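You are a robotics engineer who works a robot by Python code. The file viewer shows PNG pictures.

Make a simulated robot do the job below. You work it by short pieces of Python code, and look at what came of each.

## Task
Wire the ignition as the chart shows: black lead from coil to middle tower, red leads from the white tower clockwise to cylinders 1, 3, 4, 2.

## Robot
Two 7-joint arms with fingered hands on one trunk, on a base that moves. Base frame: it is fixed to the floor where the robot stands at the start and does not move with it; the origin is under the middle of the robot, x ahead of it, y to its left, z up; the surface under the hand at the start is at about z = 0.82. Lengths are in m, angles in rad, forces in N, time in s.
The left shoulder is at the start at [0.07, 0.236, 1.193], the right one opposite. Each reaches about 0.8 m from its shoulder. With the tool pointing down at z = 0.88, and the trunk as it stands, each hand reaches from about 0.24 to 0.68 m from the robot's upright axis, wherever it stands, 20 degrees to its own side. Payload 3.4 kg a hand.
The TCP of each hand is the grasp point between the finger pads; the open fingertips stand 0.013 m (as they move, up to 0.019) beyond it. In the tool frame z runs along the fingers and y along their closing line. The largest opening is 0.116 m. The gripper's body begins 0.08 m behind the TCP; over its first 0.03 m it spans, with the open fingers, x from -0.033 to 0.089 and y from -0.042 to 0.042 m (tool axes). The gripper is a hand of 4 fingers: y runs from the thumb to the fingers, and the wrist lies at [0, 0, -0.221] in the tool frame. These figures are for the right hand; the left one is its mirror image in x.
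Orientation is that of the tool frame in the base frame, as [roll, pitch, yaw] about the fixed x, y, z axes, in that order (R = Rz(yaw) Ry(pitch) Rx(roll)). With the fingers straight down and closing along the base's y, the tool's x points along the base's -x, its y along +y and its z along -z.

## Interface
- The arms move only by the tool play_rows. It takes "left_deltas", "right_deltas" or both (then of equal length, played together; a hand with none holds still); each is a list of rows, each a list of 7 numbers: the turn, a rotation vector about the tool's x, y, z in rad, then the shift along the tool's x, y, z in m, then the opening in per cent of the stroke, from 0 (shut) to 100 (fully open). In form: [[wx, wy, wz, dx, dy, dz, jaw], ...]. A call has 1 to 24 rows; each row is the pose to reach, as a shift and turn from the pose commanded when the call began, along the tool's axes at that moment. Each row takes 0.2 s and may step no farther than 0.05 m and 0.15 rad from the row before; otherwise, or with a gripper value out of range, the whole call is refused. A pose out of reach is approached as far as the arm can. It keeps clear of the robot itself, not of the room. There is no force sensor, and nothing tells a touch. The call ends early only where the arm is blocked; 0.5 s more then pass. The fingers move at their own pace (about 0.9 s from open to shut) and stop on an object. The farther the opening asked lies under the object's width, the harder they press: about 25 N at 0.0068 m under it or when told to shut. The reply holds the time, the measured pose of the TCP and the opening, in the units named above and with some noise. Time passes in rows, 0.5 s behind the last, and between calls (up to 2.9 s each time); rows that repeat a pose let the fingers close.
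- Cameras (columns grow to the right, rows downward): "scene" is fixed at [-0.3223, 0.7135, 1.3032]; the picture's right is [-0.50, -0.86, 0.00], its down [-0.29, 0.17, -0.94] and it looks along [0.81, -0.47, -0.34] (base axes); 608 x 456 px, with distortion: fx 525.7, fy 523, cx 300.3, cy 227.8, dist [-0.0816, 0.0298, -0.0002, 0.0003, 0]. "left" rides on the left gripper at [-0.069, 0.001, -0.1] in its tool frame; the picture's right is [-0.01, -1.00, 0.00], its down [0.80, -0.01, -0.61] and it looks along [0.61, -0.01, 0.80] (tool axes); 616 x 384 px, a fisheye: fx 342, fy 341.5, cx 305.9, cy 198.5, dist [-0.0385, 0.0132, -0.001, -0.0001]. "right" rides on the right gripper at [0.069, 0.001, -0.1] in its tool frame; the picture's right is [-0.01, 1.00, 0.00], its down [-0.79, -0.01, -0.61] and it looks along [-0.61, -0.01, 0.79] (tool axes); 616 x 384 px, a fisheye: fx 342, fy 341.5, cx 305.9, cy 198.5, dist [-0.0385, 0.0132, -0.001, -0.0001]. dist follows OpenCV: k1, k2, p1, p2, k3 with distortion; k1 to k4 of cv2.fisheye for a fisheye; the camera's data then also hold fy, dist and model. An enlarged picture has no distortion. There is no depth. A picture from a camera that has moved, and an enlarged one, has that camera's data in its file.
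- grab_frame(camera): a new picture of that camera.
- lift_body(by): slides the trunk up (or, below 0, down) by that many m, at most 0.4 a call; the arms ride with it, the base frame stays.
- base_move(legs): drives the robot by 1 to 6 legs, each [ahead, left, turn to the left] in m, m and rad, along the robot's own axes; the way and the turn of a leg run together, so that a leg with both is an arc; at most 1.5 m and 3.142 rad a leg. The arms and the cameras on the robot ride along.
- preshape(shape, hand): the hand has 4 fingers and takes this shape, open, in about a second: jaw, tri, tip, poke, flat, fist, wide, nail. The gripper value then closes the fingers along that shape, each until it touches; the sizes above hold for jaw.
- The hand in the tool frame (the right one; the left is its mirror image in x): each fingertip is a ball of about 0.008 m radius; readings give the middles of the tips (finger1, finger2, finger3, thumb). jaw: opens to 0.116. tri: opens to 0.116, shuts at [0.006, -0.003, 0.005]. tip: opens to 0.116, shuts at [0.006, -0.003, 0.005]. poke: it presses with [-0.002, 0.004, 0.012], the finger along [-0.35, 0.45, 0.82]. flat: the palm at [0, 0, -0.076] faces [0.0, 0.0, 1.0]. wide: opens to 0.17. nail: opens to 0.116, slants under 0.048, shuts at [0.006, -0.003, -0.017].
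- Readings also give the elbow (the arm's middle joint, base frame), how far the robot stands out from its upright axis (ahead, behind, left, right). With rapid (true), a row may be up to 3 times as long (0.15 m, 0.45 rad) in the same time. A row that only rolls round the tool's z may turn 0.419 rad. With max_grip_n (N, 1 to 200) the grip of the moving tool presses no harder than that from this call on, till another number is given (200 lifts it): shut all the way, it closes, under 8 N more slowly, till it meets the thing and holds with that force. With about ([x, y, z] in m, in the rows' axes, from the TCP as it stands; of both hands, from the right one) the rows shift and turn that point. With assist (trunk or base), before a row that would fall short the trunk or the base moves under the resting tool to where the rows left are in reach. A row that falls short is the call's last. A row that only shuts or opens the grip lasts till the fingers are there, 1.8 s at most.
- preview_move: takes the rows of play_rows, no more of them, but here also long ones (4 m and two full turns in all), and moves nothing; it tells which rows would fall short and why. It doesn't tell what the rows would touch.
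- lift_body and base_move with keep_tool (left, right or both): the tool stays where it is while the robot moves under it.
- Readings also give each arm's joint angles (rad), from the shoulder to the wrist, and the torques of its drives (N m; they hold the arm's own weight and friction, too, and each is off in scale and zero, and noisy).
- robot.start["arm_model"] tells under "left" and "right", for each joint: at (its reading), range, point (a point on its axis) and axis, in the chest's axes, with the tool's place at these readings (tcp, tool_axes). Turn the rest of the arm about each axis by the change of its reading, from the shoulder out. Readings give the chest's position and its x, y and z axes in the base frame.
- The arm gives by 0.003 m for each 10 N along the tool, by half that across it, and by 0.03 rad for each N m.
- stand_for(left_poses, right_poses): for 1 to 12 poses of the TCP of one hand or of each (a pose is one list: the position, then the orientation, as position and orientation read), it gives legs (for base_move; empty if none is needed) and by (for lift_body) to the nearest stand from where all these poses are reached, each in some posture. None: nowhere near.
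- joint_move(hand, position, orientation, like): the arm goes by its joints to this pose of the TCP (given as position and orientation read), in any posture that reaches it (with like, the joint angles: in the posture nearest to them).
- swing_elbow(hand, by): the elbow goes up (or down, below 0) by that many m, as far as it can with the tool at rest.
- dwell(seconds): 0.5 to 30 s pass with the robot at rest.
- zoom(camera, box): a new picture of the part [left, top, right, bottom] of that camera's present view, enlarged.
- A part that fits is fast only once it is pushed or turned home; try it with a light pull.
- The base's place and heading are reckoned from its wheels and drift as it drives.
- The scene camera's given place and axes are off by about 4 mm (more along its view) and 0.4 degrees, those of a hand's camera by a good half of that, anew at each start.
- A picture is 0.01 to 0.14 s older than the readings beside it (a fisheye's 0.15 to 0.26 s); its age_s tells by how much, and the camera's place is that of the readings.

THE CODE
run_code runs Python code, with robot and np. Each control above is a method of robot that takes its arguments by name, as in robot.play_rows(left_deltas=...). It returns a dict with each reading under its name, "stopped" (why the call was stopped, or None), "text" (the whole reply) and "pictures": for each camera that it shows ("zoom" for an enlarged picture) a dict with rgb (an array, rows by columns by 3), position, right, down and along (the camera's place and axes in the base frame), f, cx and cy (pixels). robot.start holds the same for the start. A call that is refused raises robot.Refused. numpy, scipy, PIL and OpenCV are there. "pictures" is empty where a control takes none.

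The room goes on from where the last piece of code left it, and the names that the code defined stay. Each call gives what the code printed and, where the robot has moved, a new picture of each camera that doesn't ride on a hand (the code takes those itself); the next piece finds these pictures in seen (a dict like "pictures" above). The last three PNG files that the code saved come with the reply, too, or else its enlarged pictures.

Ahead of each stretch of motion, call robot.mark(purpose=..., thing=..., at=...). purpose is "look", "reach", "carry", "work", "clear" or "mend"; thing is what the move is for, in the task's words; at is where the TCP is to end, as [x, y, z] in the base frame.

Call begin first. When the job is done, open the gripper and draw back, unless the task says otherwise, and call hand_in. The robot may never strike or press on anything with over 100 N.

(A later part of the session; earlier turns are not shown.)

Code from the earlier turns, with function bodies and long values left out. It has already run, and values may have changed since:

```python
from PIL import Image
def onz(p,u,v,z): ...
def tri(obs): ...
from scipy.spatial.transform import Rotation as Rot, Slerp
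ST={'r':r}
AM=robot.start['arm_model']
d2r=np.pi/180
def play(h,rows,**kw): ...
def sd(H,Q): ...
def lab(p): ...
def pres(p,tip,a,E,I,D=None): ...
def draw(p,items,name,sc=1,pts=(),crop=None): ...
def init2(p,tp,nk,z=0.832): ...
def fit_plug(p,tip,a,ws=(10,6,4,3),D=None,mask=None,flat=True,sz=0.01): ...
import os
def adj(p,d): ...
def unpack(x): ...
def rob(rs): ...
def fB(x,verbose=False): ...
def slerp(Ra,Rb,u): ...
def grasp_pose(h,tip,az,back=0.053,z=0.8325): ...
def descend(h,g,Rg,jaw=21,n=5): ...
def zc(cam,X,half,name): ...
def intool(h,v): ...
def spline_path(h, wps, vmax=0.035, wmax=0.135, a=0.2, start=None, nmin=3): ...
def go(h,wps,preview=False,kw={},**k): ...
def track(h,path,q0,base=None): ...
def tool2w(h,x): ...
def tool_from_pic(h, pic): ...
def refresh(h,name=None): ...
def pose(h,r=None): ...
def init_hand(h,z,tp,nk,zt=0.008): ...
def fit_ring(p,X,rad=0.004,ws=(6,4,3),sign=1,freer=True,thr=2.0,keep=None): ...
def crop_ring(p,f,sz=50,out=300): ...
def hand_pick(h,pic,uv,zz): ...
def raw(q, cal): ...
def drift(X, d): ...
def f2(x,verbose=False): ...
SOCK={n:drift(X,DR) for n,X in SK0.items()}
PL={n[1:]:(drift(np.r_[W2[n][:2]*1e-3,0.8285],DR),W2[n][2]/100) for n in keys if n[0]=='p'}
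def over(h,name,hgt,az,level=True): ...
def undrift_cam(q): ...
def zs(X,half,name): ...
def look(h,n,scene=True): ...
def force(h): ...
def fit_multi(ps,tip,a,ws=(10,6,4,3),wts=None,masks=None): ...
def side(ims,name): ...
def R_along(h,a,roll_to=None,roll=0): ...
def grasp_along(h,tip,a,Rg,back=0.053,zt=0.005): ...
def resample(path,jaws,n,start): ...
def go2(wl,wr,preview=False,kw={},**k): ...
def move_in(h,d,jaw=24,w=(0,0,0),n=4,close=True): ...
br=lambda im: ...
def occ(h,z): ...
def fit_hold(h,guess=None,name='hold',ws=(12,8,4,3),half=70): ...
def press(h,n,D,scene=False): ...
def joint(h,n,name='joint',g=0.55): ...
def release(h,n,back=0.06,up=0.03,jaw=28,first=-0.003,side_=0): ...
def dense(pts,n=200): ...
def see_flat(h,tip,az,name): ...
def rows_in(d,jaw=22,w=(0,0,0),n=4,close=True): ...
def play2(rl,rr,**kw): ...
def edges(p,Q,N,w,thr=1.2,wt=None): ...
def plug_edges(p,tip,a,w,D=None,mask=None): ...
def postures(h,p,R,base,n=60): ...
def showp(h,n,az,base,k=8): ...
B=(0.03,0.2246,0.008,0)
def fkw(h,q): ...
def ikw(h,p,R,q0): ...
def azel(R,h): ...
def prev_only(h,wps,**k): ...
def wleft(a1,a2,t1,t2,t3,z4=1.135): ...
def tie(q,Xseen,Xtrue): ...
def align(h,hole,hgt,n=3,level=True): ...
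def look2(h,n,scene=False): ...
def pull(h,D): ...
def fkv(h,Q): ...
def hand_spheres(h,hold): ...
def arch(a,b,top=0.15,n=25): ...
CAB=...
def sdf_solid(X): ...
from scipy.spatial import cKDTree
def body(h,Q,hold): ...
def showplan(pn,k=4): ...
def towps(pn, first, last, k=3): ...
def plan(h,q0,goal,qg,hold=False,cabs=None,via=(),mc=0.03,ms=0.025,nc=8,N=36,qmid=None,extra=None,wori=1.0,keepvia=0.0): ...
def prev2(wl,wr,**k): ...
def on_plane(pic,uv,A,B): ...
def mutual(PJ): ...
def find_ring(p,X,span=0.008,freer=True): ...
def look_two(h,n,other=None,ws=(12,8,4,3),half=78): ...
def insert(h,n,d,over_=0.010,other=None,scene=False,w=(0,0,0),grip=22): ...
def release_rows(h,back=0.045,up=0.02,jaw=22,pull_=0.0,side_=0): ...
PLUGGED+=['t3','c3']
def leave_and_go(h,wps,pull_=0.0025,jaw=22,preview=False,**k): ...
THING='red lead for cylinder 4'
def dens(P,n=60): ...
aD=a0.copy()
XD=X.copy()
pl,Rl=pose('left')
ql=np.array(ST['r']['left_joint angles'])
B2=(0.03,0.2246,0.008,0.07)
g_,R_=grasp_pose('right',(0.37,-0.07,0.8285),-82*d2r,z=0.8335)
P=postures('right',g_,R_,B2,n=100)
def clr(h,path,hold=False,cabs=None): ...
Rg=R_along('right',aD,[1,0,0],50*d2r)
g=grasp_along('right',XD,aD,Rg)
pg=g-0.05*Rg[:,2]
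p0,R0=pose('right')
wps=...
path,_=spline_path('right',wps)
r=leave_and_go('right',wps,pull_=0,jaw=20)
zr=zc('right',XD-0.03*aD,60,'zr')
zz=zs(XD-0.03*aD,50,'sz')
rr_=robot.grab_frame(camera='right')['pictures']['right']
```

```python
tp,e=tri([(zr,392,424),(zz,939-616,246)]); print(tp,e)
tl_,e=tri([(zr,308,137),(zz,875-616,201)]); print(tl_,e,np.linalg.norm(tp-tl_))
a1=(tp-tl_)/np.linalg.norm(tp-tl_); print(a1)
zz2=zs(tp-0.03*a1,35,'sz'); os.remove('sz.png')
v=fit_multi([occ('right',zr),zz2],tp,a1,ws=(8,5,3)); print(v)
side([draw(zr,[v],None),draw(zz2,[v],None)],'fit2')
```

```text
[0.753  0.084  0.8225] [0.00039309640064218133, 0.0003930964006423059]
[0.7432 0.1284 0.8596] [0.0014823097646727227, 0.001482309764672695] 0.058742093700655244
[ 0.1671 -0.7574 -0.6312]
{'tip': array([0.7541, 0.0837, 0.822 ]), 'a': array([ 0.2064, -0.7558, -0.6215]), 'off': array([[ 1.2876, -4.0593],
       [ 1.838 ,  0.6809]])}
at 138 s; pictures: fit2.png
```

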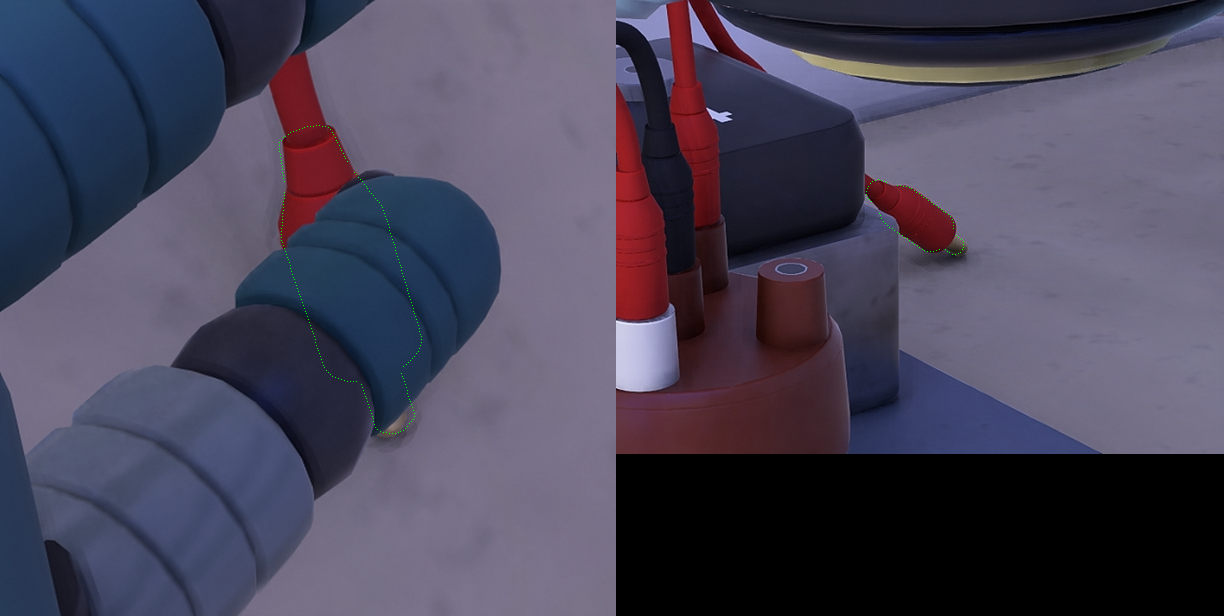

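```python
XD=v['tip']; aD=v['a']; q0=np.array(ST['r']['right_joint angles']); p0,R0=pose('right')
S=hand_spheres('right',False)
for dz in (-0.08,-0.1,-0.13,-0.16):
  for roll in (35,42,48,55):
    Rg=R_along('right',aD,[1,0,0],roll*d2r); g=grasp_along('right',XD,aD,Rg); pg=g-0.04*Rg[:,2]; p1=p0+[0,0,dz]
    path=[(p1+(pg-p1)*u,slerp(R0,Rg,u)) for u in np.linspace(0,1,6)]+[(pg+(g-pg)*u,Rg) for u in np.linspace(0,1,4)]
    T=track('right',path,q0,(0.035,0.2249,0.008,dz)); d=sdf_solid(g+S[:,:3]@Rg.T)-S[:,3]
    print(dz,roll,'grasp',g.round(3),T[-1][0].round(2),round(T[-1][1],4),T[-1][2].round(2),'clear',d.min().round(3),S[d.argmin()])
```

```text
-0.08 35 grasp [0.741 0.121 0.858] [ 1.17  0.47 -1.16  0.88 -1.4   0.85 -3.  ] 0.0326 [ 0.34 -0.11  1.02] clear 0.005 [-0.019 -0.018  0.005  0.01 ]
-0.08 42 grasp [0.741 0.121 0.858] [ 1.05  0.46 -0.97  0.98 -1.57  0.77 -3.  ] 0.0003 [ 0.33 -0.11  1.  ] clear 0.004 [-0.019 -0.018  0.005  0.01 ]
-0.08 48 grasp [0.74  0.121 0.858] [ 0.93  0.47 -0.86  1.1  -1.74  0.69 -2.91] 0.0 [ 0.32 -0.11  0.98] clear 0.002 [-0.019 -0.05  -0.035  0.013]
-0.08 55 grasp [0.74  0.121 0.857] [ 0.86  0.51 -0.87  1.21 -1.88  0.53 -2.77] 0.0 [ 0.31 -0.12  0.97] clear -0.004 [-0.019 -0.05  -0.035  0.013]
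-0.1 35 grasp [0.741 0.121 0.858] [ 1.13  0.41 -0.95  0.89 -1.57  0.96 -3.  ] 0.0078 [ 0.35 -0.1   1.  ] clear 0.005 [-0.019 -0.018  0.005  0.01 ]
-0.1 42 grasp [0.741 0.121 0.858] [ 1.03  0.44 -0.86  1.02 -1.68  0.85 -2.96] 0.0 [ 0.33 -0.11  0.98] clear 0.004 [-0.019 -0.018  0.005  0.01 ]
-0.1 48 grasp [0.74  0.121 0.858] [ 0.96  0.49 -0.87  1.14 -1.76  0.71 -2.86] 0.0 [ 0.32 -0.12  0.96] clear 0.002 [-0.019 -0.05  -0.035  0.013]
-0.1 55 grasp [0.74  0.121 0.857] [ 0.88  0.53 -0.87  1.25 -1.91  0.56 -2.71] 0.0 [ 0.31 -0.13  0.95] clear -0.004 [-0.019 -0.05  -0.035  0.013]
-0.13 35 grasp [0.741 0.121 0.858] [ 1.18  0.4  -0.92  0.87 -1.57  1.02 -3.  ] 0.0014 [ 0.35 -0.09  0.98] clear 0.005 [-0.019 -0.018  0.005  0.01 ]
-0.13 42 grasp [0.741 0.121 0.858] [ 1.07  0.46 -0.86  1.06 -1.69  0.89 -2.89] 0.0 [ 0.34 -0.11  0.96] clear 0.004 [-0.019 -0.018  0.005  0.01 ]
-0.13 48 grasp [0.74  0.121 0.858] [ 1.    0.51 -0.86  1.19 -1.78  0.76 -2.79] 0.0 [ 0.32 -0.12  0.95] clear 0.002 [-0.019 -0.05  -0.035  0.013]
-0.13 55 grasp [0.74  0.121 0.857] [ 0.93  0.55 -0.87  1.3  -1.94  0.62 -2.64] 0.0 [ 0.31 -0.13  0.93] clear -0.004 [-0.019 -0.05  -0.035  0.013]
-0.16 35 grasp [0.741 0.121 0.858] [ 1.21  0.39 -0.87  0.88 -1.62  1.08 -2.96] 0.0 [ 0.35 -0.09  0.96] clear 0.005 [-0.019 -0.018  0.005  0.01 ]
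-0.16 42 grasp [0.741 0.121 0.858] [ 1.12  0.48 -0.86  1.09 -1.7   0.93 -2.84] 0.0 [ 0.34 -0.12  0.94] clear 0.004 [-0.019 -0.018  0.005  0.01 ]
-0.16 48 grasp [0.74  0.121 0.858] [ 1.05  0.53 -0.86  1.22 -1.79  0.81 -2.73] 0.0 [ 0.33 -0.13  0.93] clear 0.002 [-0.019 -0.05  -0.035  0.013]
-0.16 55 grasp [0.74  0.121 0.857] [ 0.97  0.57 -0.86  1.34 -1.95  0.67 -2.58] 0.0 [ 0.32 -0.14  0.91] clear -0.004 [-0.019 -0.05  -0.035  0.013]
at 138 s; pictures: none, as the robot has not moved
```

```python
Rg=R_along('right',aD,[1,0,0],44*d2r); g=grasp_along('right',XD,aD,Rg)
robot.mark(purpose='reach',thing='free plug of the '+THING,at=g.tolist())
r=robot.lift_body(by=-0.1,keep_tool='left'); ST['r']=r; print(r['stopped'],r['chest position'],r['right_position'],r['left_position'],r['left_joint angles'],r['right_joint angles'])
```

```text
None [0.0341, 0.224, 1.0995] [0.7069, 0.0825, 0.8881] [0.5331, 0.4055, 1.0106] [1.768, 0.702, -2.321, 0.99, -2.738, -1.777, -0.422] [0.801, 0.675, -0.737, 1.384, -1.597, 0.677, -2.813]
at 141 s; pictures: scene
```

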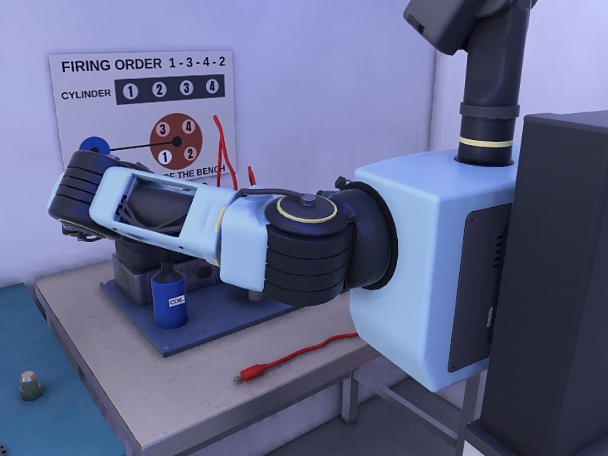

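```python
zr2=occ('right',zc('right',XD-0.035*aD,70,'zr')); os.remove('zr.png')
v1=fit_plug(zr2,XD,aD,ws=(14,8,4,3),flat=False,sz=0.05); print(v1['tip'],v1['a'],v1['res'])
v=fit_multi([zr2,zz2],v1['tip'],v1['a'],ws=(8,5,3)); print(v)
side([draw(zr2,[v],None),draw(zz2,[v],None)],'fit2')
rr_=robot.grab_frame(camera='right')['pictures']['right']; Image.fromarray(rr_['rgb']).resize((1232,768),Image.LANCZOS).save('r.png')
```

```text
[0.7524 0.0837 0.8213] [ 0.1627 -0.7676 -0.6199] 0.3049520909850649
{'tip': array([0.7523, 0.0835, 0.8216]), 'a': array([ 0.1684, -0.7623, -0.6249]), 'off': array([[-1.0195, -1.3169],
       [ 0.8432, -0.6171]])}
at 141 s; pictures: fit2.png, r.png
```

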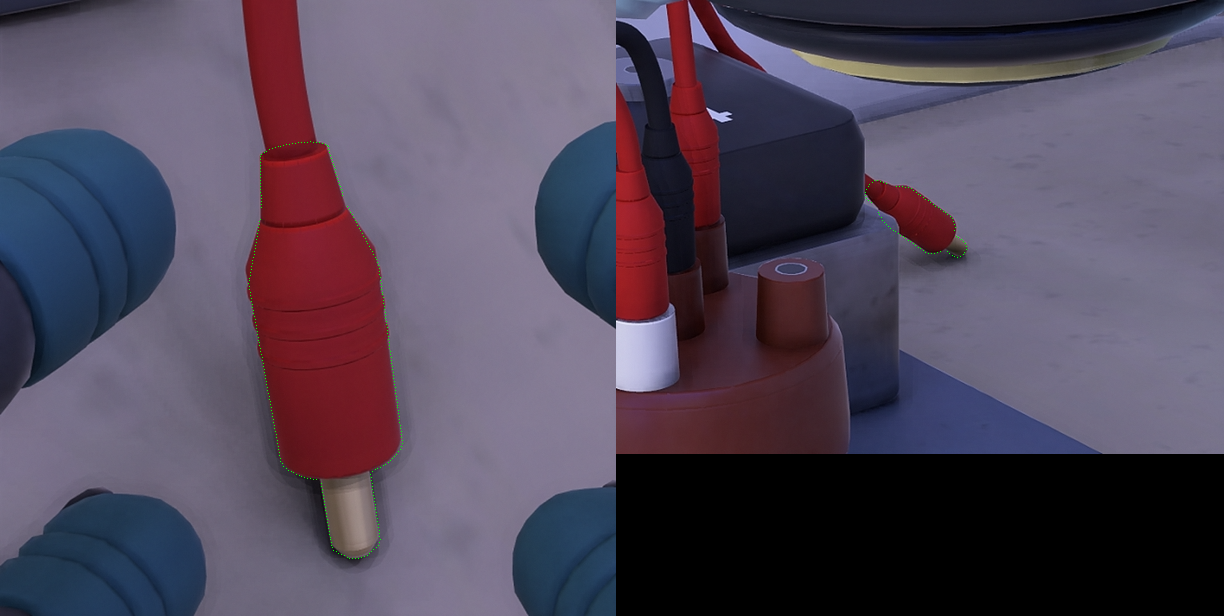

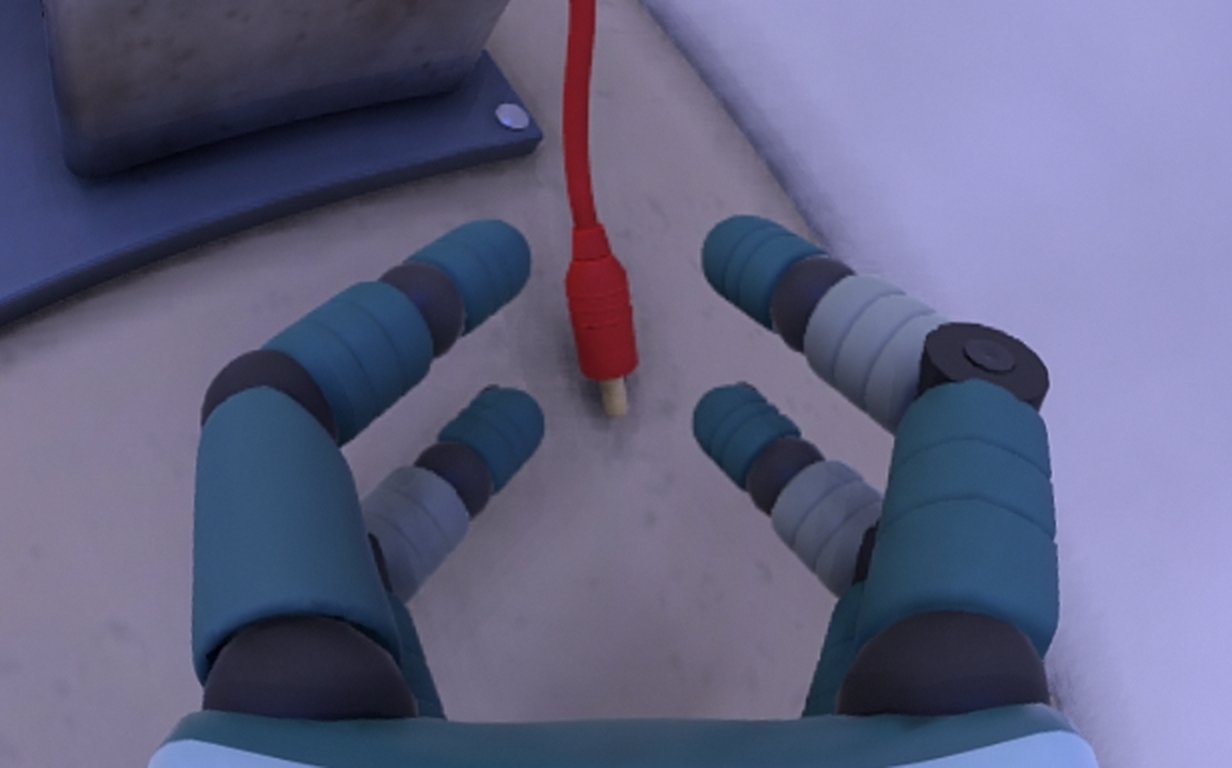

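```python
XD=v['tip']; aD=v['a']; Rg=R_along('right',aD,[1,0,0],44*d2r); g=grasp_along('right',XD,aD,Rg,zt=0.0045); p0,R0=pose('right')
w=Rot.from_matrix(R0.T@Rg).as_rotvec(); d=R0.T@(g-p0); print(g,w,d)
rows=rows_in(d,jaw=22,w=w,n=5); print(np.round(rows,3))
t=robot.preview_move(right_deltas=rows)['text']; print(t)
if 'every row' in t:
    r=play('right',rows,max_grip_n=10); print(r['right_position'],r['right_joint angles'],r['right_fingertips'])
    z,vv=fit_hold('right',(np.array([-0.053,0,0.005]),np.array([-1.,0,0]))); draw(z,[vv],'hold')
```

```text
[0.7408 0.1212 0.8572] [ 0.0899 -0.1514 -0.1178] [-0.0058 -0.0063  0.0598]
[[ 0.019 -0.032 -0.025 -0.001 -0.001  0.005 22.   ]
 [ 0.065 -0.11  -0.086 -0.004 -0.005  0.021 22.   ]
 [ 0.09  -0.151 -0.118 -0.006 -0.006  0.039 22.   ]
 [ 0.09  -0.151 -0.118 -0.006 -0.006  0.055 22.   ]
 [ 0.09  -0.151 -0.118 -0.006 -0.006  0.06  22.   ]
 [ 0.09  -0.151 -0.118 -0.006 -0.006  0.06  22.   ]
 [ 0.09  -0.151 -0.118 -0.006 -0.006  0.06   0.   ]]
every row is in reach
right fingertips at the last pose, as now bent (base frame): [[0.758, 0.132, 0.878], [0.765, 0.103, 0.855], [0.728, 0.115, 0.83], [0.722, 0.144, 0.854]]
[0.7396, 0.1206, 0.8555] [0.988, 0.478, -0.887, 1.115, -1.763, 0.763, -2.817] [[0.0192, 0.0121, 0.0055], [-0.0188, 0.0159, 0.0041], [-0.0194, -0.0125, 0.0039], [0.0192, -0.0085, 0.0072]]
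hold [-52.1   0.7   4.7] [-1.    -0.022 -0.012] tip [0.7522 0.0849 0.8213] axis [ 0.1433 -0.7642 -0.6288] res 0.47 232
at 144 s; pictures: scene, hold.png
```

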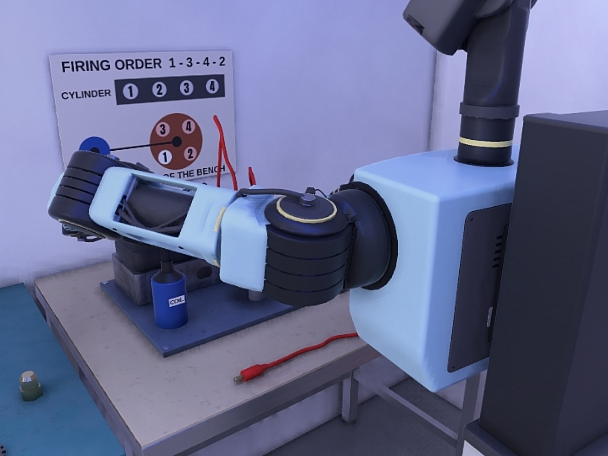

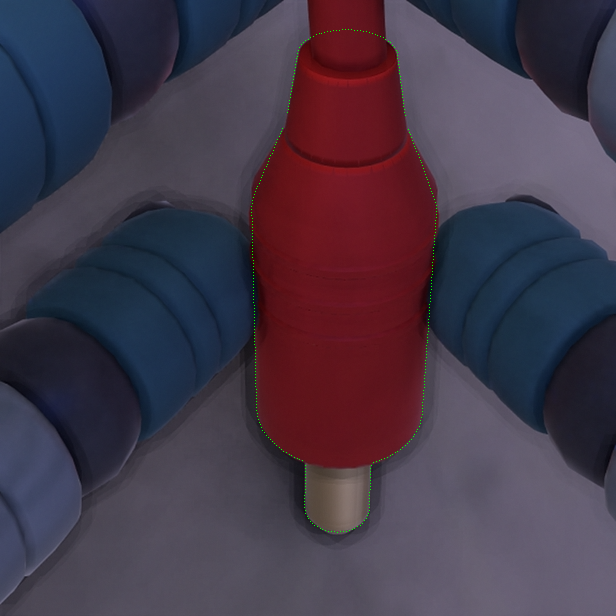

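```python
pi_,Ri=over('right','c4',0.009,-133,False)
robot.mark(purpose='carry',thing=THING+' to cylinder 4',at=pi_.tolist())
r=robot.lift_body(by=0.1,keep_tool='left'); ST['r']=r; print(r['stopped'],r['chest position'],r['right_position'],r['left_position'],r['left_joint angles'],r['right_joint angles'])
z,vv=fit_hold('right'); draw(z,[vv],'hold')
l=robot.grab_frame(camera='left')['pictures']['left']; Image.fromarray(l['rgb']).resize((1232,768),Image.LANCZOS).save('l.png')
p0,R0=pose('right')
for az in (-125,-133,-140,-147):
    pi_,Ri=over('right','c4',0.009,az,False)
    wps=[(p0*0.6+pi_*0.4+[0,0,0.04],slerp(R0,Ri,0.45)),(pi_+[0.003,-0.012,0.018],slerp(R0,Ri,0.93)),(pi_,Ri)]
    path,_=spline_path('right',wps); T=track('right',path+[(pi_-[0,0,0.037],Ri)],r['right_joint angles']); print(az,T[-2][0].round(2),T[-1][0].round(2),max(t[1] for t in T)); print(clr('right',path,True,['3'])[1])
    go('right',wps+[(pi_-[0,0,0.037],Ri)],preview=True)
```

```text
None [0.0341, 0.225, 1.1957] [0.7382, 0.1208, 0.9553] [0.534, 0.4066, 1.0106] [1.491, 0.569, -2.318, 0.726, -2.728, -1.857, -0.578] [0.988, 0.482, -0.885, 1.124, -1.766, 0.766, -2.81]
hold [-52.1   0.4   4.5] [-1.    -0.026 -0.006] tip [0.7517 0.0849 0.9216] axis [ 0.1443 -0.7598 -0.634 ] res 0.4 229
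-125 [ 0.61  0.24 -0.59  1.3  -1.33  0.49 -2.84] [ 0.52  0.09 -0.39  1.19 -1.42  0.63 -3.  ] 0.00018678173657268938
[[ 53  56  54  49  34  26  27  18   9]
 [180 164 147 130 111  93  74  58  54]]
10 rows: every row is in reach
right fingertips at the last pose, as now bent (base frame): [[0.69, 0.248, 0.988], [0.692, 0.245, 0.95], [0.669, 0.261, 0.95], [0.674, 0.259, 0.988]]
-133 [ 0.6   0.31 -0.72  1.42 -1.57  0.24 -2.53] [ 0.52  0.22 -0.63  1.32 -1.33  0.3  -2.9 ] 8.991987150700285e-05
[[ 53  55  54  48  35  26  27  18   9]
 [180 164 147 129 110  91  72  56  52]]
11 rows: every row is in reach
right fingertips at the last pose, as now bent (base frame): [[0.689, 0.247, 0.988], [0.691, 0.243, 0.95], [0.67, 0.262, 0.95], [0.675, 0.26, 0.988]]
-140 [ 0.52  0.24 -0.66  1.49 -2.31  0.2  -1.9 ] [ 0.56  0.3  -0.81  1.39 -2.2   0.04 -1.92] 0.00017858706967262576
[[ 53  54  56  50  43  30  27  27  16   9]
 [181 168 152 135 119 102  85  67  54  51]]
11 rows: every row is in reach
right fingertips at the last pose, as now bent (base frame): [[0.688, 0.246, 0.988], [0.689, 0.242, 0.95], [0.671, 0.263, 0.95], [0.676, 0.261, 0.988]]
-147 [ 0.4   0.08 -0.52  1.53 -2.76  0.27 -1.69] [ 0.39  0.1  -0.57  1.44 -2.72  0.15 -1.7 ] 8.000704597043442e-05
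[[ 53  53  56  49  42  30  27  27  17   9]
 [181 167 151 134 116  99  82  65  53  49]]
11 rows: every row is in reach
right fingertips at the last pose, as now bent (base frame): [[0.687, 0.245, 0.988], [0.688, 0.241, 0.95], [0.673, 0.264, 0.95], [0.677, 0.261, 0.988]]
at 146 s; pictures: scene, hold.png, l.png
```

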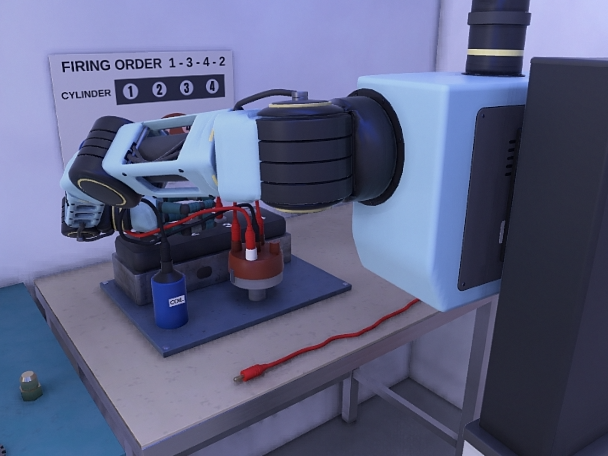

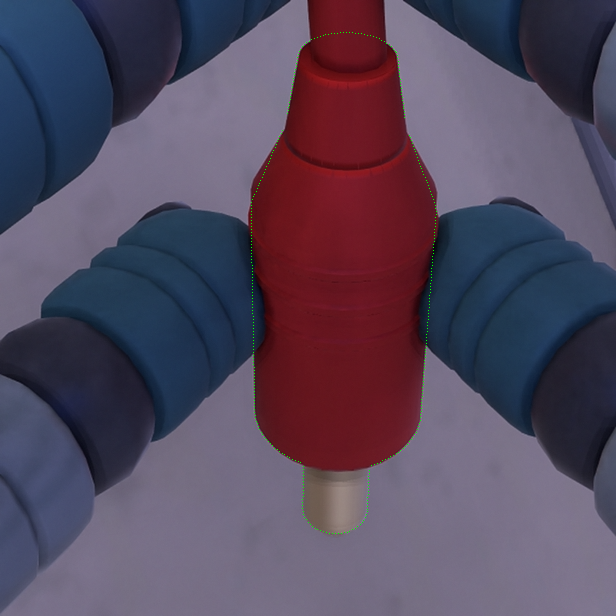

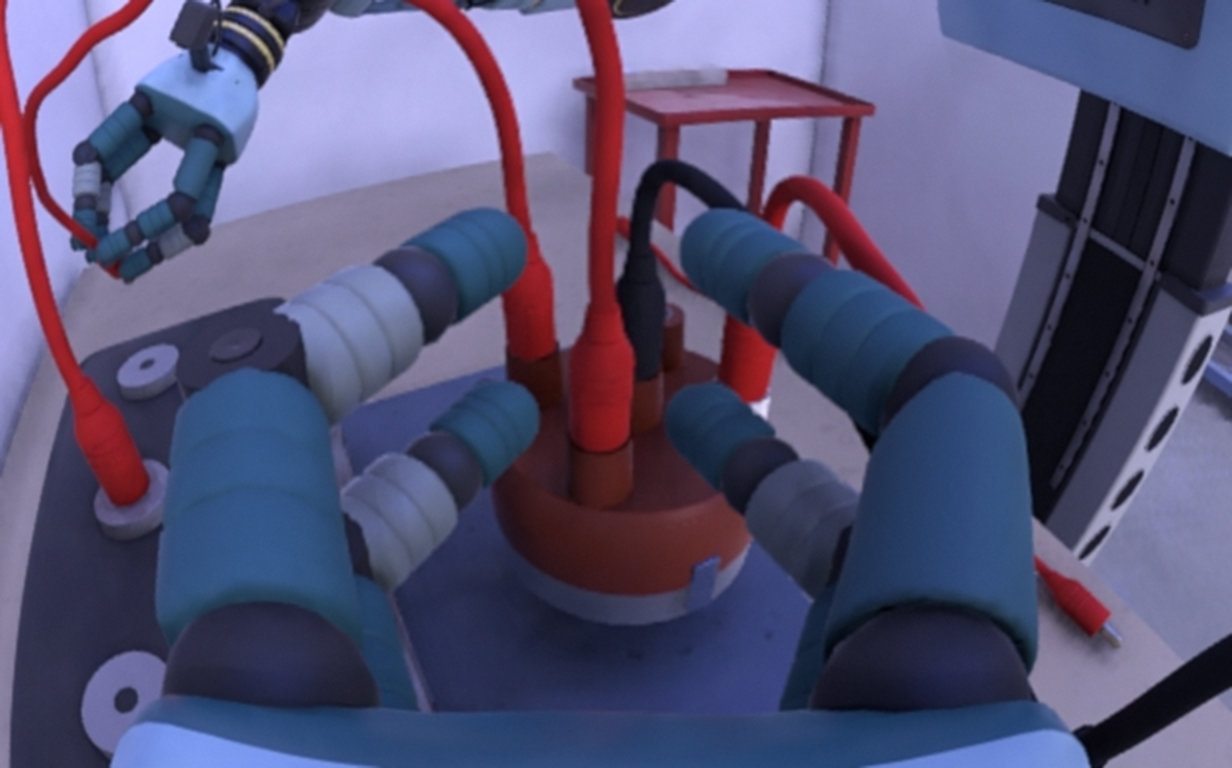

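```python
p0,R0=pose('right'); pi_,Ri=over('right','c4',0.009,-132,False)
wps=[(p0*0.6+pi_*0.4+[0,0,0.035],slerp(R0,Ri,0.45)),(pi_+[0.003,-0.012,0.016],slerp(R0,Ri,0.93)),(pi_,Ri)]
r=go('right',wps); print(r['right_joint angles'],r['right_elbow'])
res=look_two('right','c4','left')
```

```text
[0.585, 0.304, -0.703, 1.422, -1.524, 0.253, -2.585] [0.2691, -0.076, 0.9853]
ring [0.6817 0.2548 0.9444] 3.97 72 vs map [1.  0.5 0. ]
one view: hold (array([-52. ,   0.3,   4.5]), array([-1.   , -0.027, -0.007])) res 0.48 tip-hole [8.8 0.6 0.2] axis [-0.024  0.02  -1.   ]
other ring [0.6791 0.2538 0.9444] 3.98 72
two views: hold (array([-51.2,  -0.1,   4.3]), array([-0.999, -0.028, -0.018])) tip-hole [ 9.5  0.2 -0. ] axis [-0.033  0.012 -0.999] [[3.6, 3.7], [3.4, -4.6]]
at 149 s; pictures: scene, fit2.png
```

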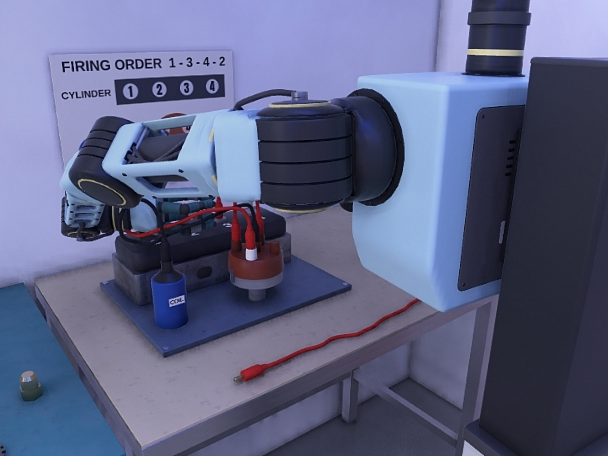

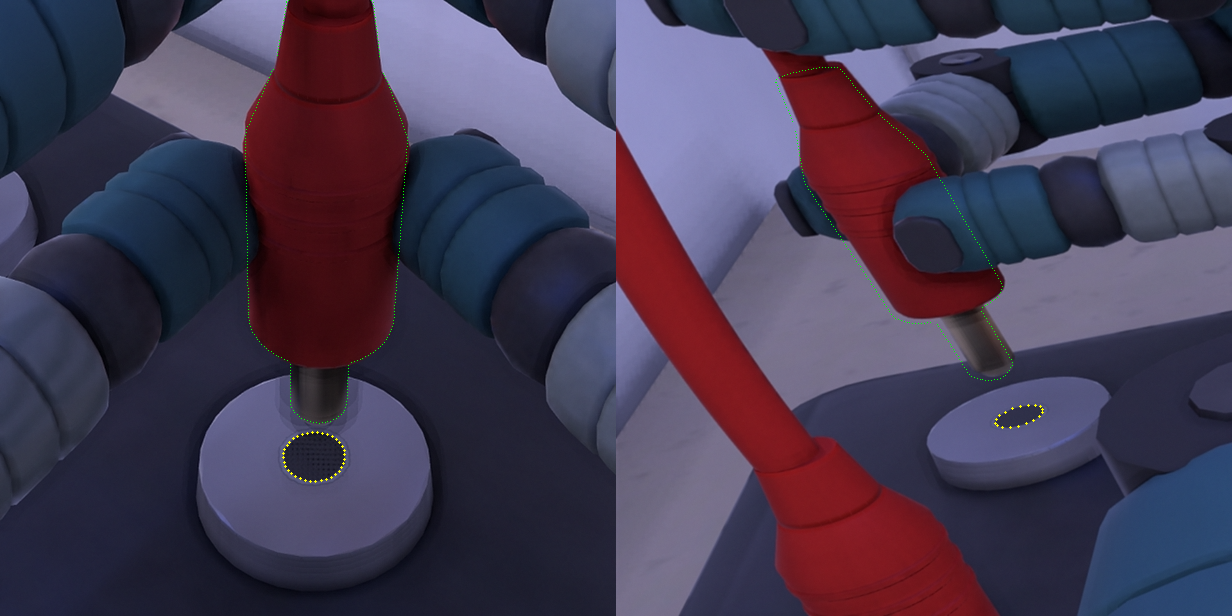

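```python
insert('right','c4',[0.0093,0.0004,0.0001],over_=0.013)
q=zc('left',SOCK['c4']+[0,0,0.012],35,'tl'); print(ST['r']['right_joint angles'])
```

```text
entered: asked 14.3 went 12.8 force [-1.1  0.1 -0.7]
pressed: asked 38.3 went 28.2 seat at 25.3 force [ -4.4  -1.2 -21.4]
TCP [0.6759 0.2524 0.9777] [[0.0191, 0.0114, 0.0052], [-0.0188, 0.0159, 0.0041], [-0.0191, -0.0118, 0.0039], [0.0177, -0.0078, 0.006]]
[0.501, 0.197, -0.578, 1.332, -1.363, 0.335, -2.909]
at 152 s; pictures: scene, joint.png, tl.png
```

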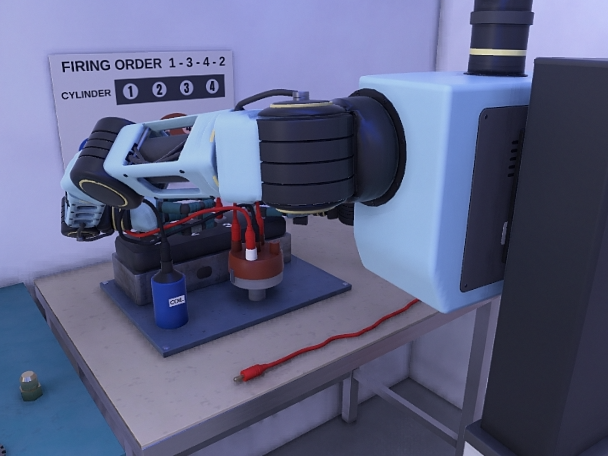

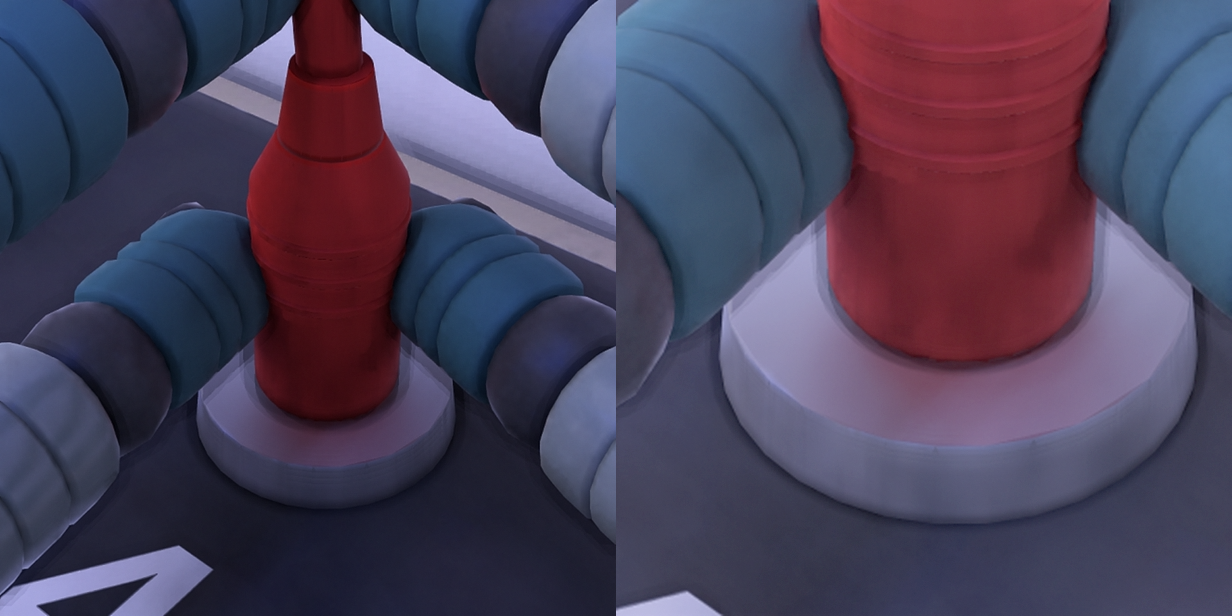

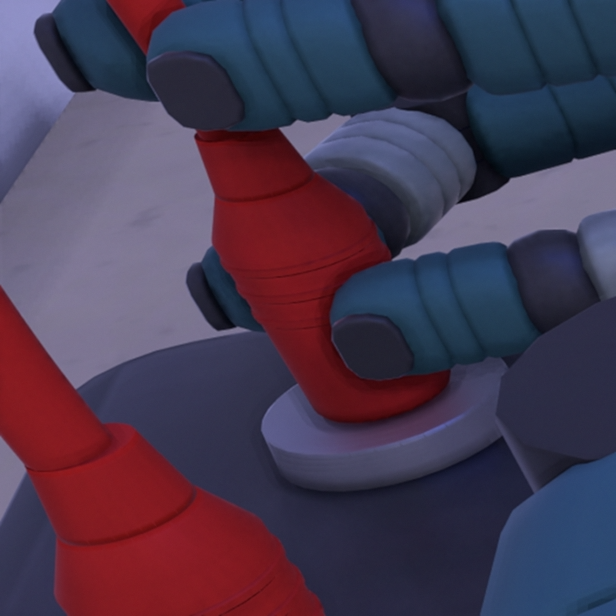

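```python
robot.mark(purpose='work',thing='light pull on '+THING+' in cylinder 4',at=(pose('right')[0]+[0,0,0.005]).tolist())
r=pull('right',0.016); look2('right','c4'); q=zc('left',SOCK['c4']+[0,0,0.012],35,'tl')
```

```text
pull: z 0.9792 force [ 1.3 -0.2  8.2]
TCP [0.6756 0.2518 0.979 ] [[0.0191, 0.0114, 0.0052], [-0.0188, 0.0159, 0.0041], [-0.0191, -0.0118, 0.0039], [0.0177, -0.0078, 0.006]]
at 153 s; pictures: scene, joint.png, tl.png
```

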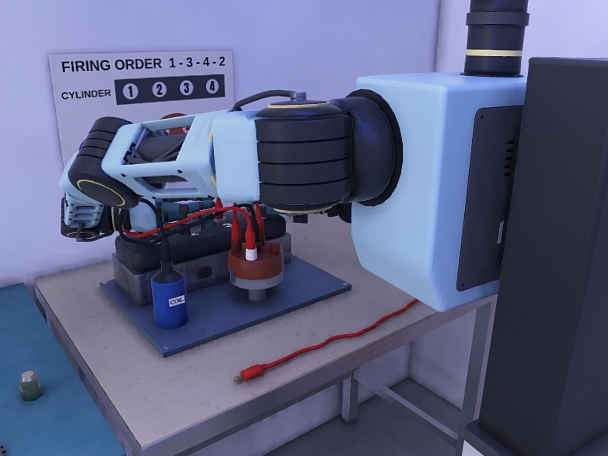

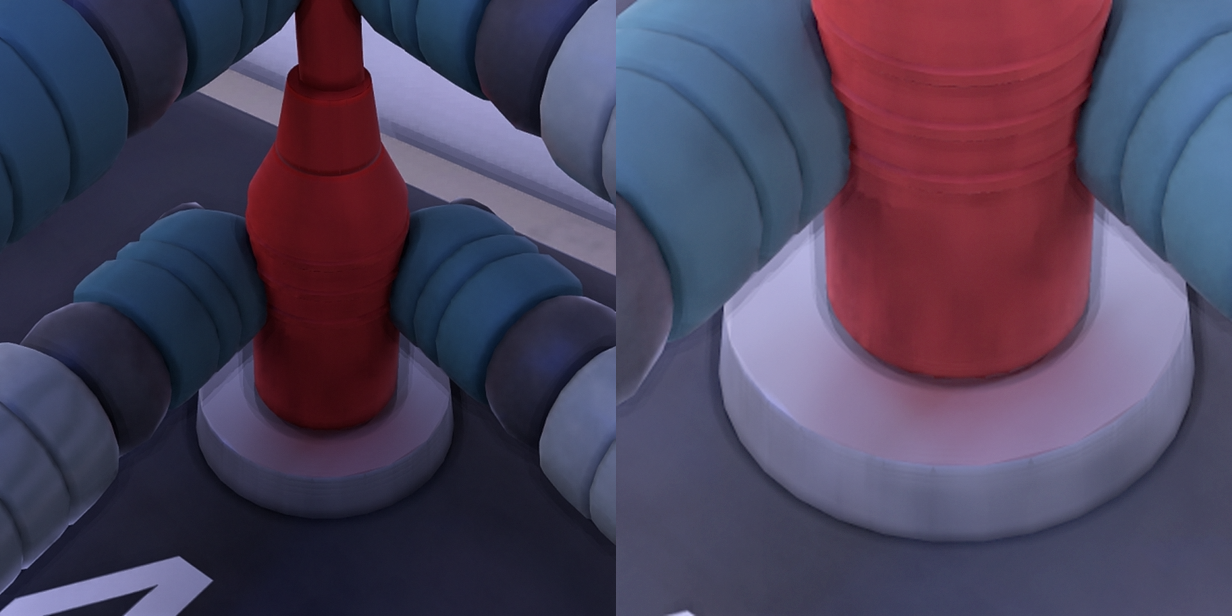

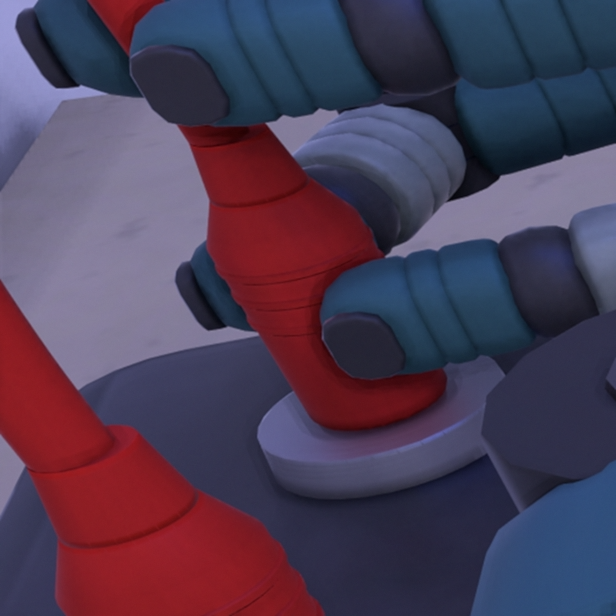

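```python
PLUGGED.append('c4') if isinstance(PLUGGED,list) else PLUGGED.add('c4')
print(PL['C'])
aL=np.array([np.cos(98*d2r),np.sin(98*d2r),0]); tL=np.array([0.279,0.471,0.8285])
zz=zs(tL-0.03*aL,45,'sz'); vL=fit_plug(zz,tL,aL,ws=(20,12,6,3),flat=True,sz=0.05); print(vL['tip'],np.arctan2(vL['a'][1],vL['a'][0])/d2r,vL['res'])
zl=zc('left',np.array([0.366,-0.04,0.8285]),30,'l'); 
aR=np.array([np.cos(-82*d2r),np.sin(-82*d2r),0]); tR=np.array([0.37,-0.07,0.8285])
side([draw(zz,[vL],None),draw(zl,[dict(tip=tR,a=aR)],None)],'fit2'); os.remove('sz.png'); os.remove('l.png')
z=robot.zoom(camera='scene',box=[50,140,310,335]); Image.fromarray(z['pictures']['zoom']['rgb']).resize((1216,912),Image.LANCZOS).save('sz.png')
rr_=robot.grab_frame(camera='right')['pictures']['right']; Image.fromarray(rr_['rgb']).resize((1232,768),Image.LANCZOS).save('r.png')
```

```text
(array([0.2794, 0.4715, 0.8285]), np.float64(1.718775748384155))
[0.282  0.4706 0.8265] 98.2556599483801 0.30001913392681345
at 153 s; pictures: fit2.png, sz.png, r.png
```

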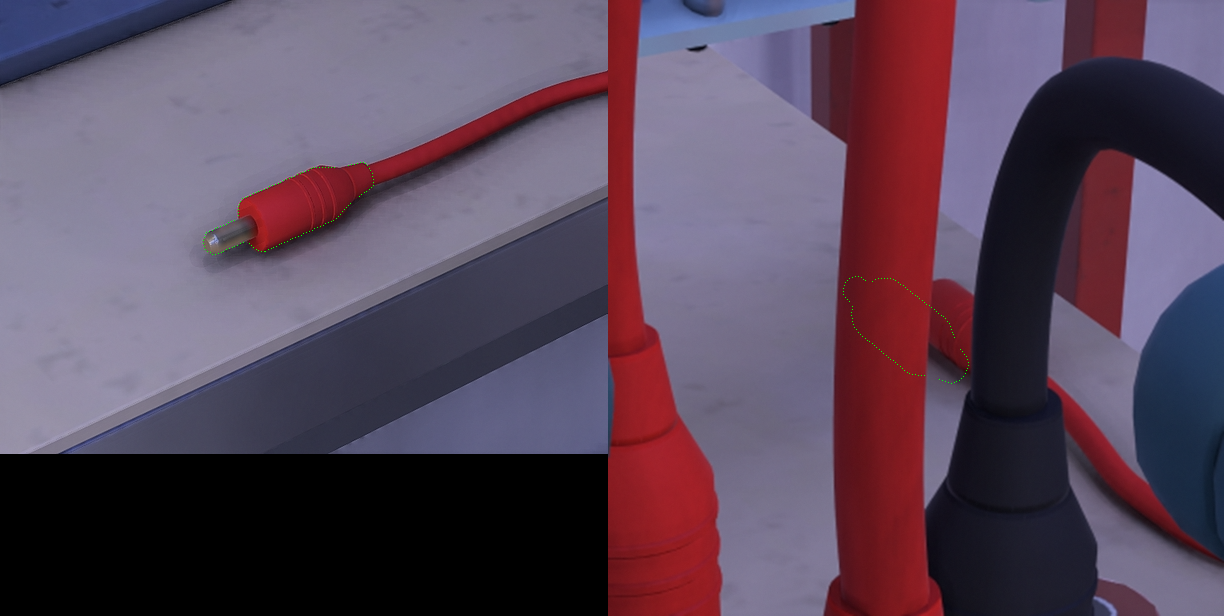

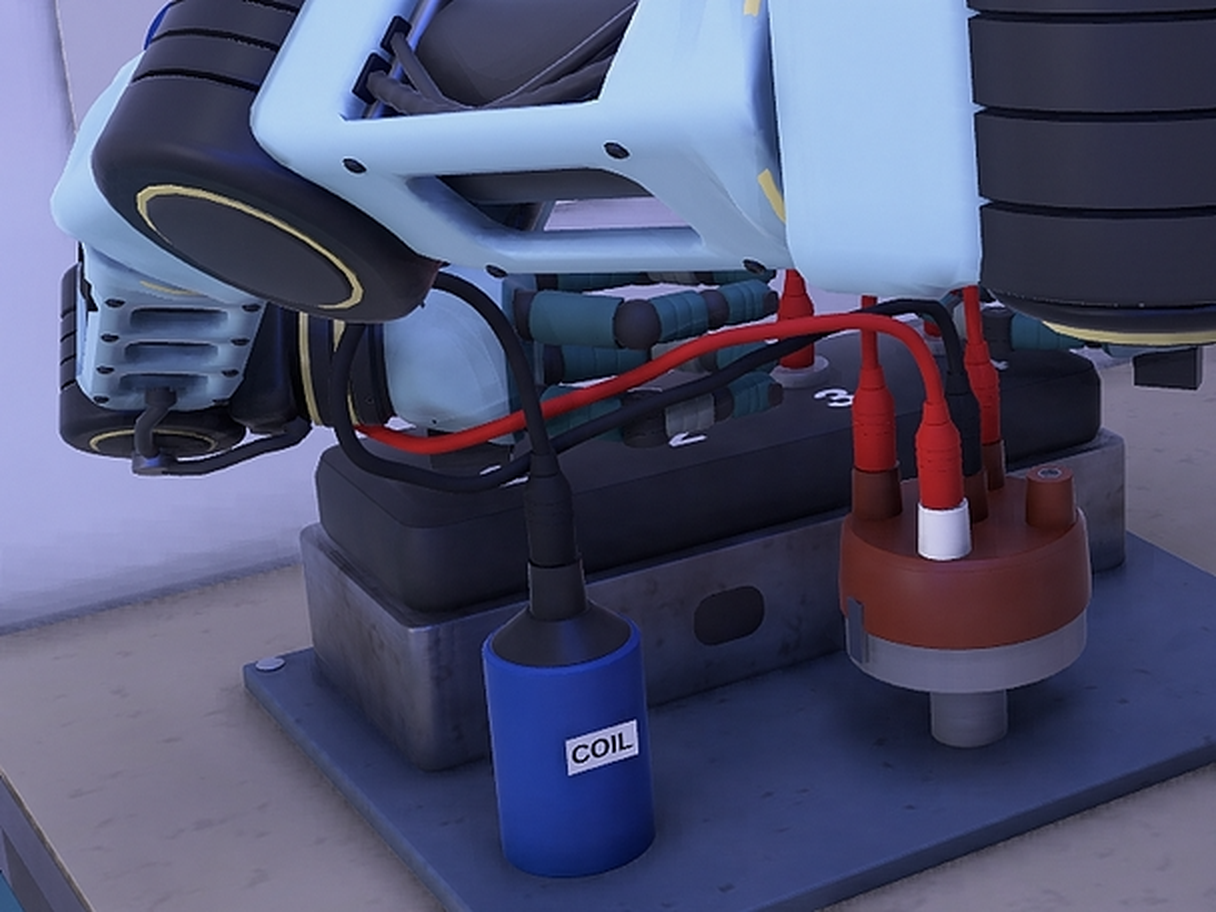

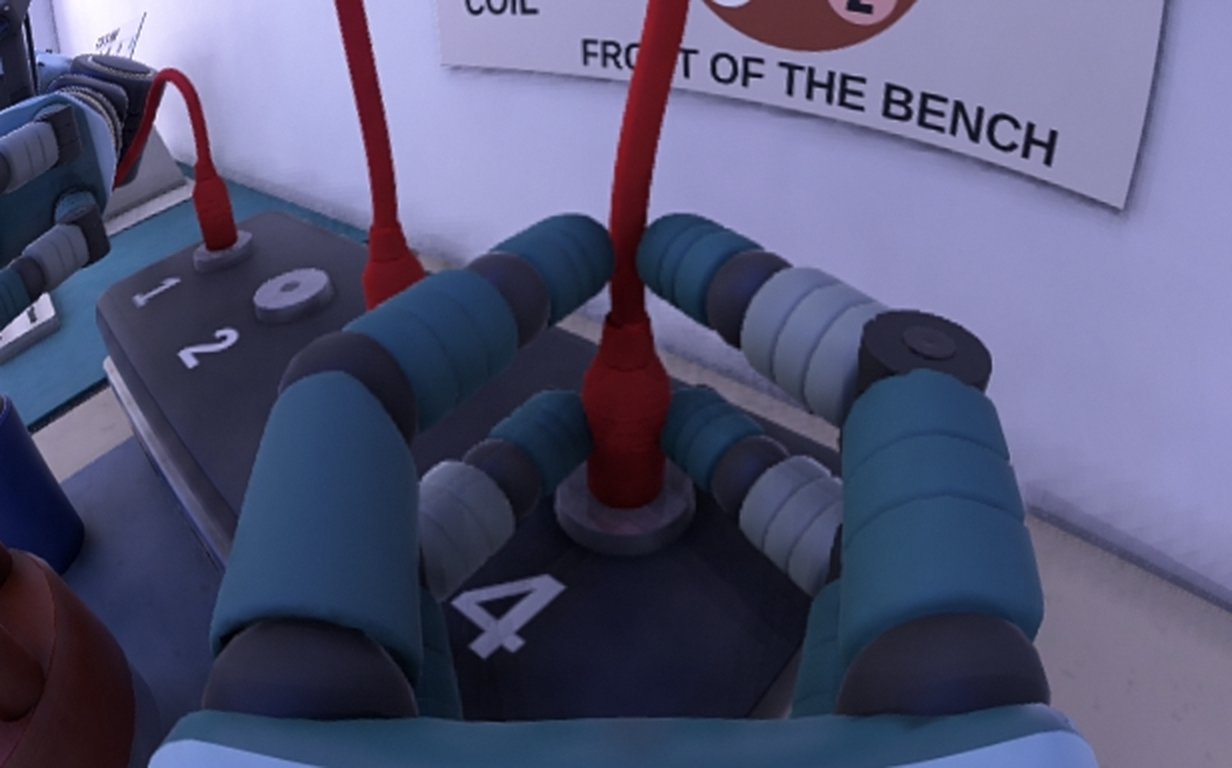

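```python
print(onz(zl,945-608,285,0.835),onz(zl,1048-608,378,0.826))
tL=np.array([0.281,0.471,0.8285]); azL=98.3*d2r
for B2 in ((0.03,0.2246,0.008,0.07),(-0.03,0.2246,0.008,0.0)):
    print('BASE',B2)
    g_,R_=grasp_pose('left',tL,azL,z=0.8335)
    for dz in (0.055,0):
        P=postures('left',g_+[0,0,dz],R_,B2,n=80); print('C left pick',dz,len(P))
        for i in np.unique(np.linspace(0,len(P)-1,6).round().astype(int)) if P else []: print('   ',P[i][0].round(2),P[i][1].round(2))
    showp('left','c2',176,B2,12)
print(AM['left']['range'])
```

```text
[ 0.3509 -0.0485  0.835 ] [ 0.3389 -0.0041  0.826 ]
BASE (0.03, 0.2246, 0.008, 0.07)
C left pick 0.055 36
    [-0.29  0.56 -0.37  2.46  0.41 -1.93  0.83] [0.05 0.6  1.03]
    [-0.51 -0.4  -0.1   2.46 -0.42 -1.92 -0.12] [0.   0.35 1.03]
    [ 0.35  1.1  -1.03  2.46  0.82 -1.56  1.35] [0.16 0.69 1.13]
    [ 1.67  1.   -2.37  2.46  1.02 -1.1   1.7 ] [0.26 0.68 1.26]
    [-1.08  2.57  0.38  2.46  1.06 -0.7   2.  ] [0.32 0.6  1.35]
    [-1.15  2.44  0.45  2.46 -2.08  0.81 -1.23] [0.3  0.63 1.33]
C left pick 0 36
    [-0.5   0.05 -0.18  2.31 -0.04 -1.81  0.31] [-0.01  0.47  1.01]
    [-0.55 -0.37 -0.05  2.31 -0.34 -1.74 -0.08] [-0.01  0.36  1.03]
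    [-0.55 -0.39 -0.04  2.31 -0.36 -1.73 -0.1 ] [-0.01  0.35  1.03]
    [-0.1   0.87 -0.69  2.31  0.55 -1.59  1.1 ] [0.1  0.66 1.07]
    [ 0.77  1.1  -1.61  2.31  0.78 -1.3   1.47] [0.2  0.69 1.16]
    [ 1.67  0.77 -2.57  2.31 -2.24  0.88 -1.25] [0.3  0.64 1.26]
left c2 176 (0.03, 0.2246, 0.008, 0.07) 41
    [ 0.01  0.01 -0.11  1.6  -0.77 -0.05  2.34] [0.13 0.46 0.99]
    [ 0.   -0.04 -0.07  1.6   0.19 -0.03  1.34] [0.13 0.45 0.99]
    [ 0.   -0.05 -0.06  1.6   0.46 -0.04  1.06] [0.13 0.45 0.99]
    [-0.   -0.11 -0.01  1.6   1.08 -0.08  0.38] [0.13 0.43 0.99]
    [ 0.03  0.15 -0.24  1.6  -1.28 -0.17  3.  ] [0.13 0.5  0.99]
    [ 0.01 -0.29  0.16  1.6   1.3  -0.24 -0.02] [0.13 0.39 1.  ]
    [ 0.16  0.43 -0.55  1.6  -1.25 -0.43 -3.  ] [0.16 0.56 1.02]
    [ 0.43  0.67 -0.99  1.6  -1.1  -0.71 -2.78] [0.21 0.61 1.06]
    [ 1.3   0.66 -2.19  1.59 -0.69 -1.2  -2.32] [0.31 0.61 1.19]
    [ 0.   -0.08 -0.03  1.6  -2.22  0.06 -2.57] [0.13 0.44 0.99]
    [ 0.   -0.18  0.06  1.6  -1.89  0.14 -3.  ] [0.13 0.41 1.  ]
    [ 0.46  0.69 -1.04  1.6   2.05  0.74  0.37] [0.21 0.62 1.07]
BASE (-0.03, 0.2246, 0.008, 0.0)
C left pick 0.055 33
    [ 0.24  0.76 -0.53  2.38  0.88 -2.    1.12] [0.11 0.64 1.  ]
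    [ 0.39  0.9  -0.69  2.38  1.   -1.88  1.22] [0.13 0.67 1.03]
    [ 1.16  1.13 -1.49  2.38  1.24 -1.5   1.4 ] [0.17 0.7  1.14]
    [-0.99  2.28  0.63  2.38  1.49 -0.98  1.51] [0.21 0.66 1.28]
    [ 1.25  1.13 -1.58  2.38 -1.88  1.47 -1.74] [0.17 0.7  1.15]
    [-0.78  2.57  0.4   2.38 -1.49  0.68 -1.64] [0.22 0.6  1.34]
C left pick 0 30
    [-0.03  0.51 -0.38  2.3   0.51 -2.01  0.81] [0.06 0.58 0.95]
    [ 0.11  0.74 -0.56  2.3   0.72 -1.87  1.02] [0.08 0.63 0.99]
    [ 1.14  1.09 -1.65  2.3   1.11 -1.37  1.4 ] [0.17 0.69 1.13]
    [-1.15  2.38  0.58  2.3   1.33 -0.86  1.61] [0.24 0.64 1.26]
    [ 0.37  0.95 -0.85  2.3  -2.25  1.69 -1.95] [0.12 0.67 1.04]
    [-1.15  2.38  0.58  2.3  -1.81  0.86 -1.54] [0.24 0.64 1.26]
left c2 176 (-0.03, 0.2246, 0.008, 0.0) 45
    [ 0.23 -0.05 -0.06  1.55  0.03 -0.22  1.51] [0.13 0.45 0.94]
    [ 0.23 -0.17  0.05  1.55  0.38 -0.24  1.02] [0.13 0.42 0.94]
    [ 0.25 -0.29  0.16  1.55  0.6  -0.29  0.67] [0.13 0.39 0.95]
    [ 0.26 -0.37  0.25  1.55  0.71 -0.34  0.46] [0.13 0.37 0.95]
    [ 0.27 -0.4   0.28  1.55  0.74 -0.36  0.4 ] [0.13 0.36 0.96]
    [ 0.64  0.64 -0.98  1.55 -0.81 -0.64 -3.  ] [0.19 0.61 1.02]
    [ 1.05  0.74 -1.56  1.55 -0.71 -0.85 -2.68] [0.23 0.63 1.08]
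    [ 1.71  0.44 -2.56  1.55 -0.37 -1.15 -2.1 ] [0.29 0.56 1.21]
    [ 0.23 -0.16  0.04  1.55 -2.78  0.24 -2.09] [0.13 0.42 0.94]
    [ 0.27 -0.4   0.28  1.55 -2.41  0.36 -2.73] [0.13 0.36 0.96]
    [ 0.53  0.58 -0.82  1.55  2.32  0.57  0.02] [0.18 0.59 1.  ]
    [ 1.49  0.63 -2.19  1.55  2.61  1.04  0.79] [0.27 0.61 1.16]
[[-1.15192, 2.96706], [-0.40143, 2.56563], [-2.56563, 2.56563], [0.03491, 2.51327], [-2.86234, 2.86234], [-2.00713, 2.00713], [-3.00197, 3.00197]]
at 153 s; pictures: none, as the robot has not moved
```

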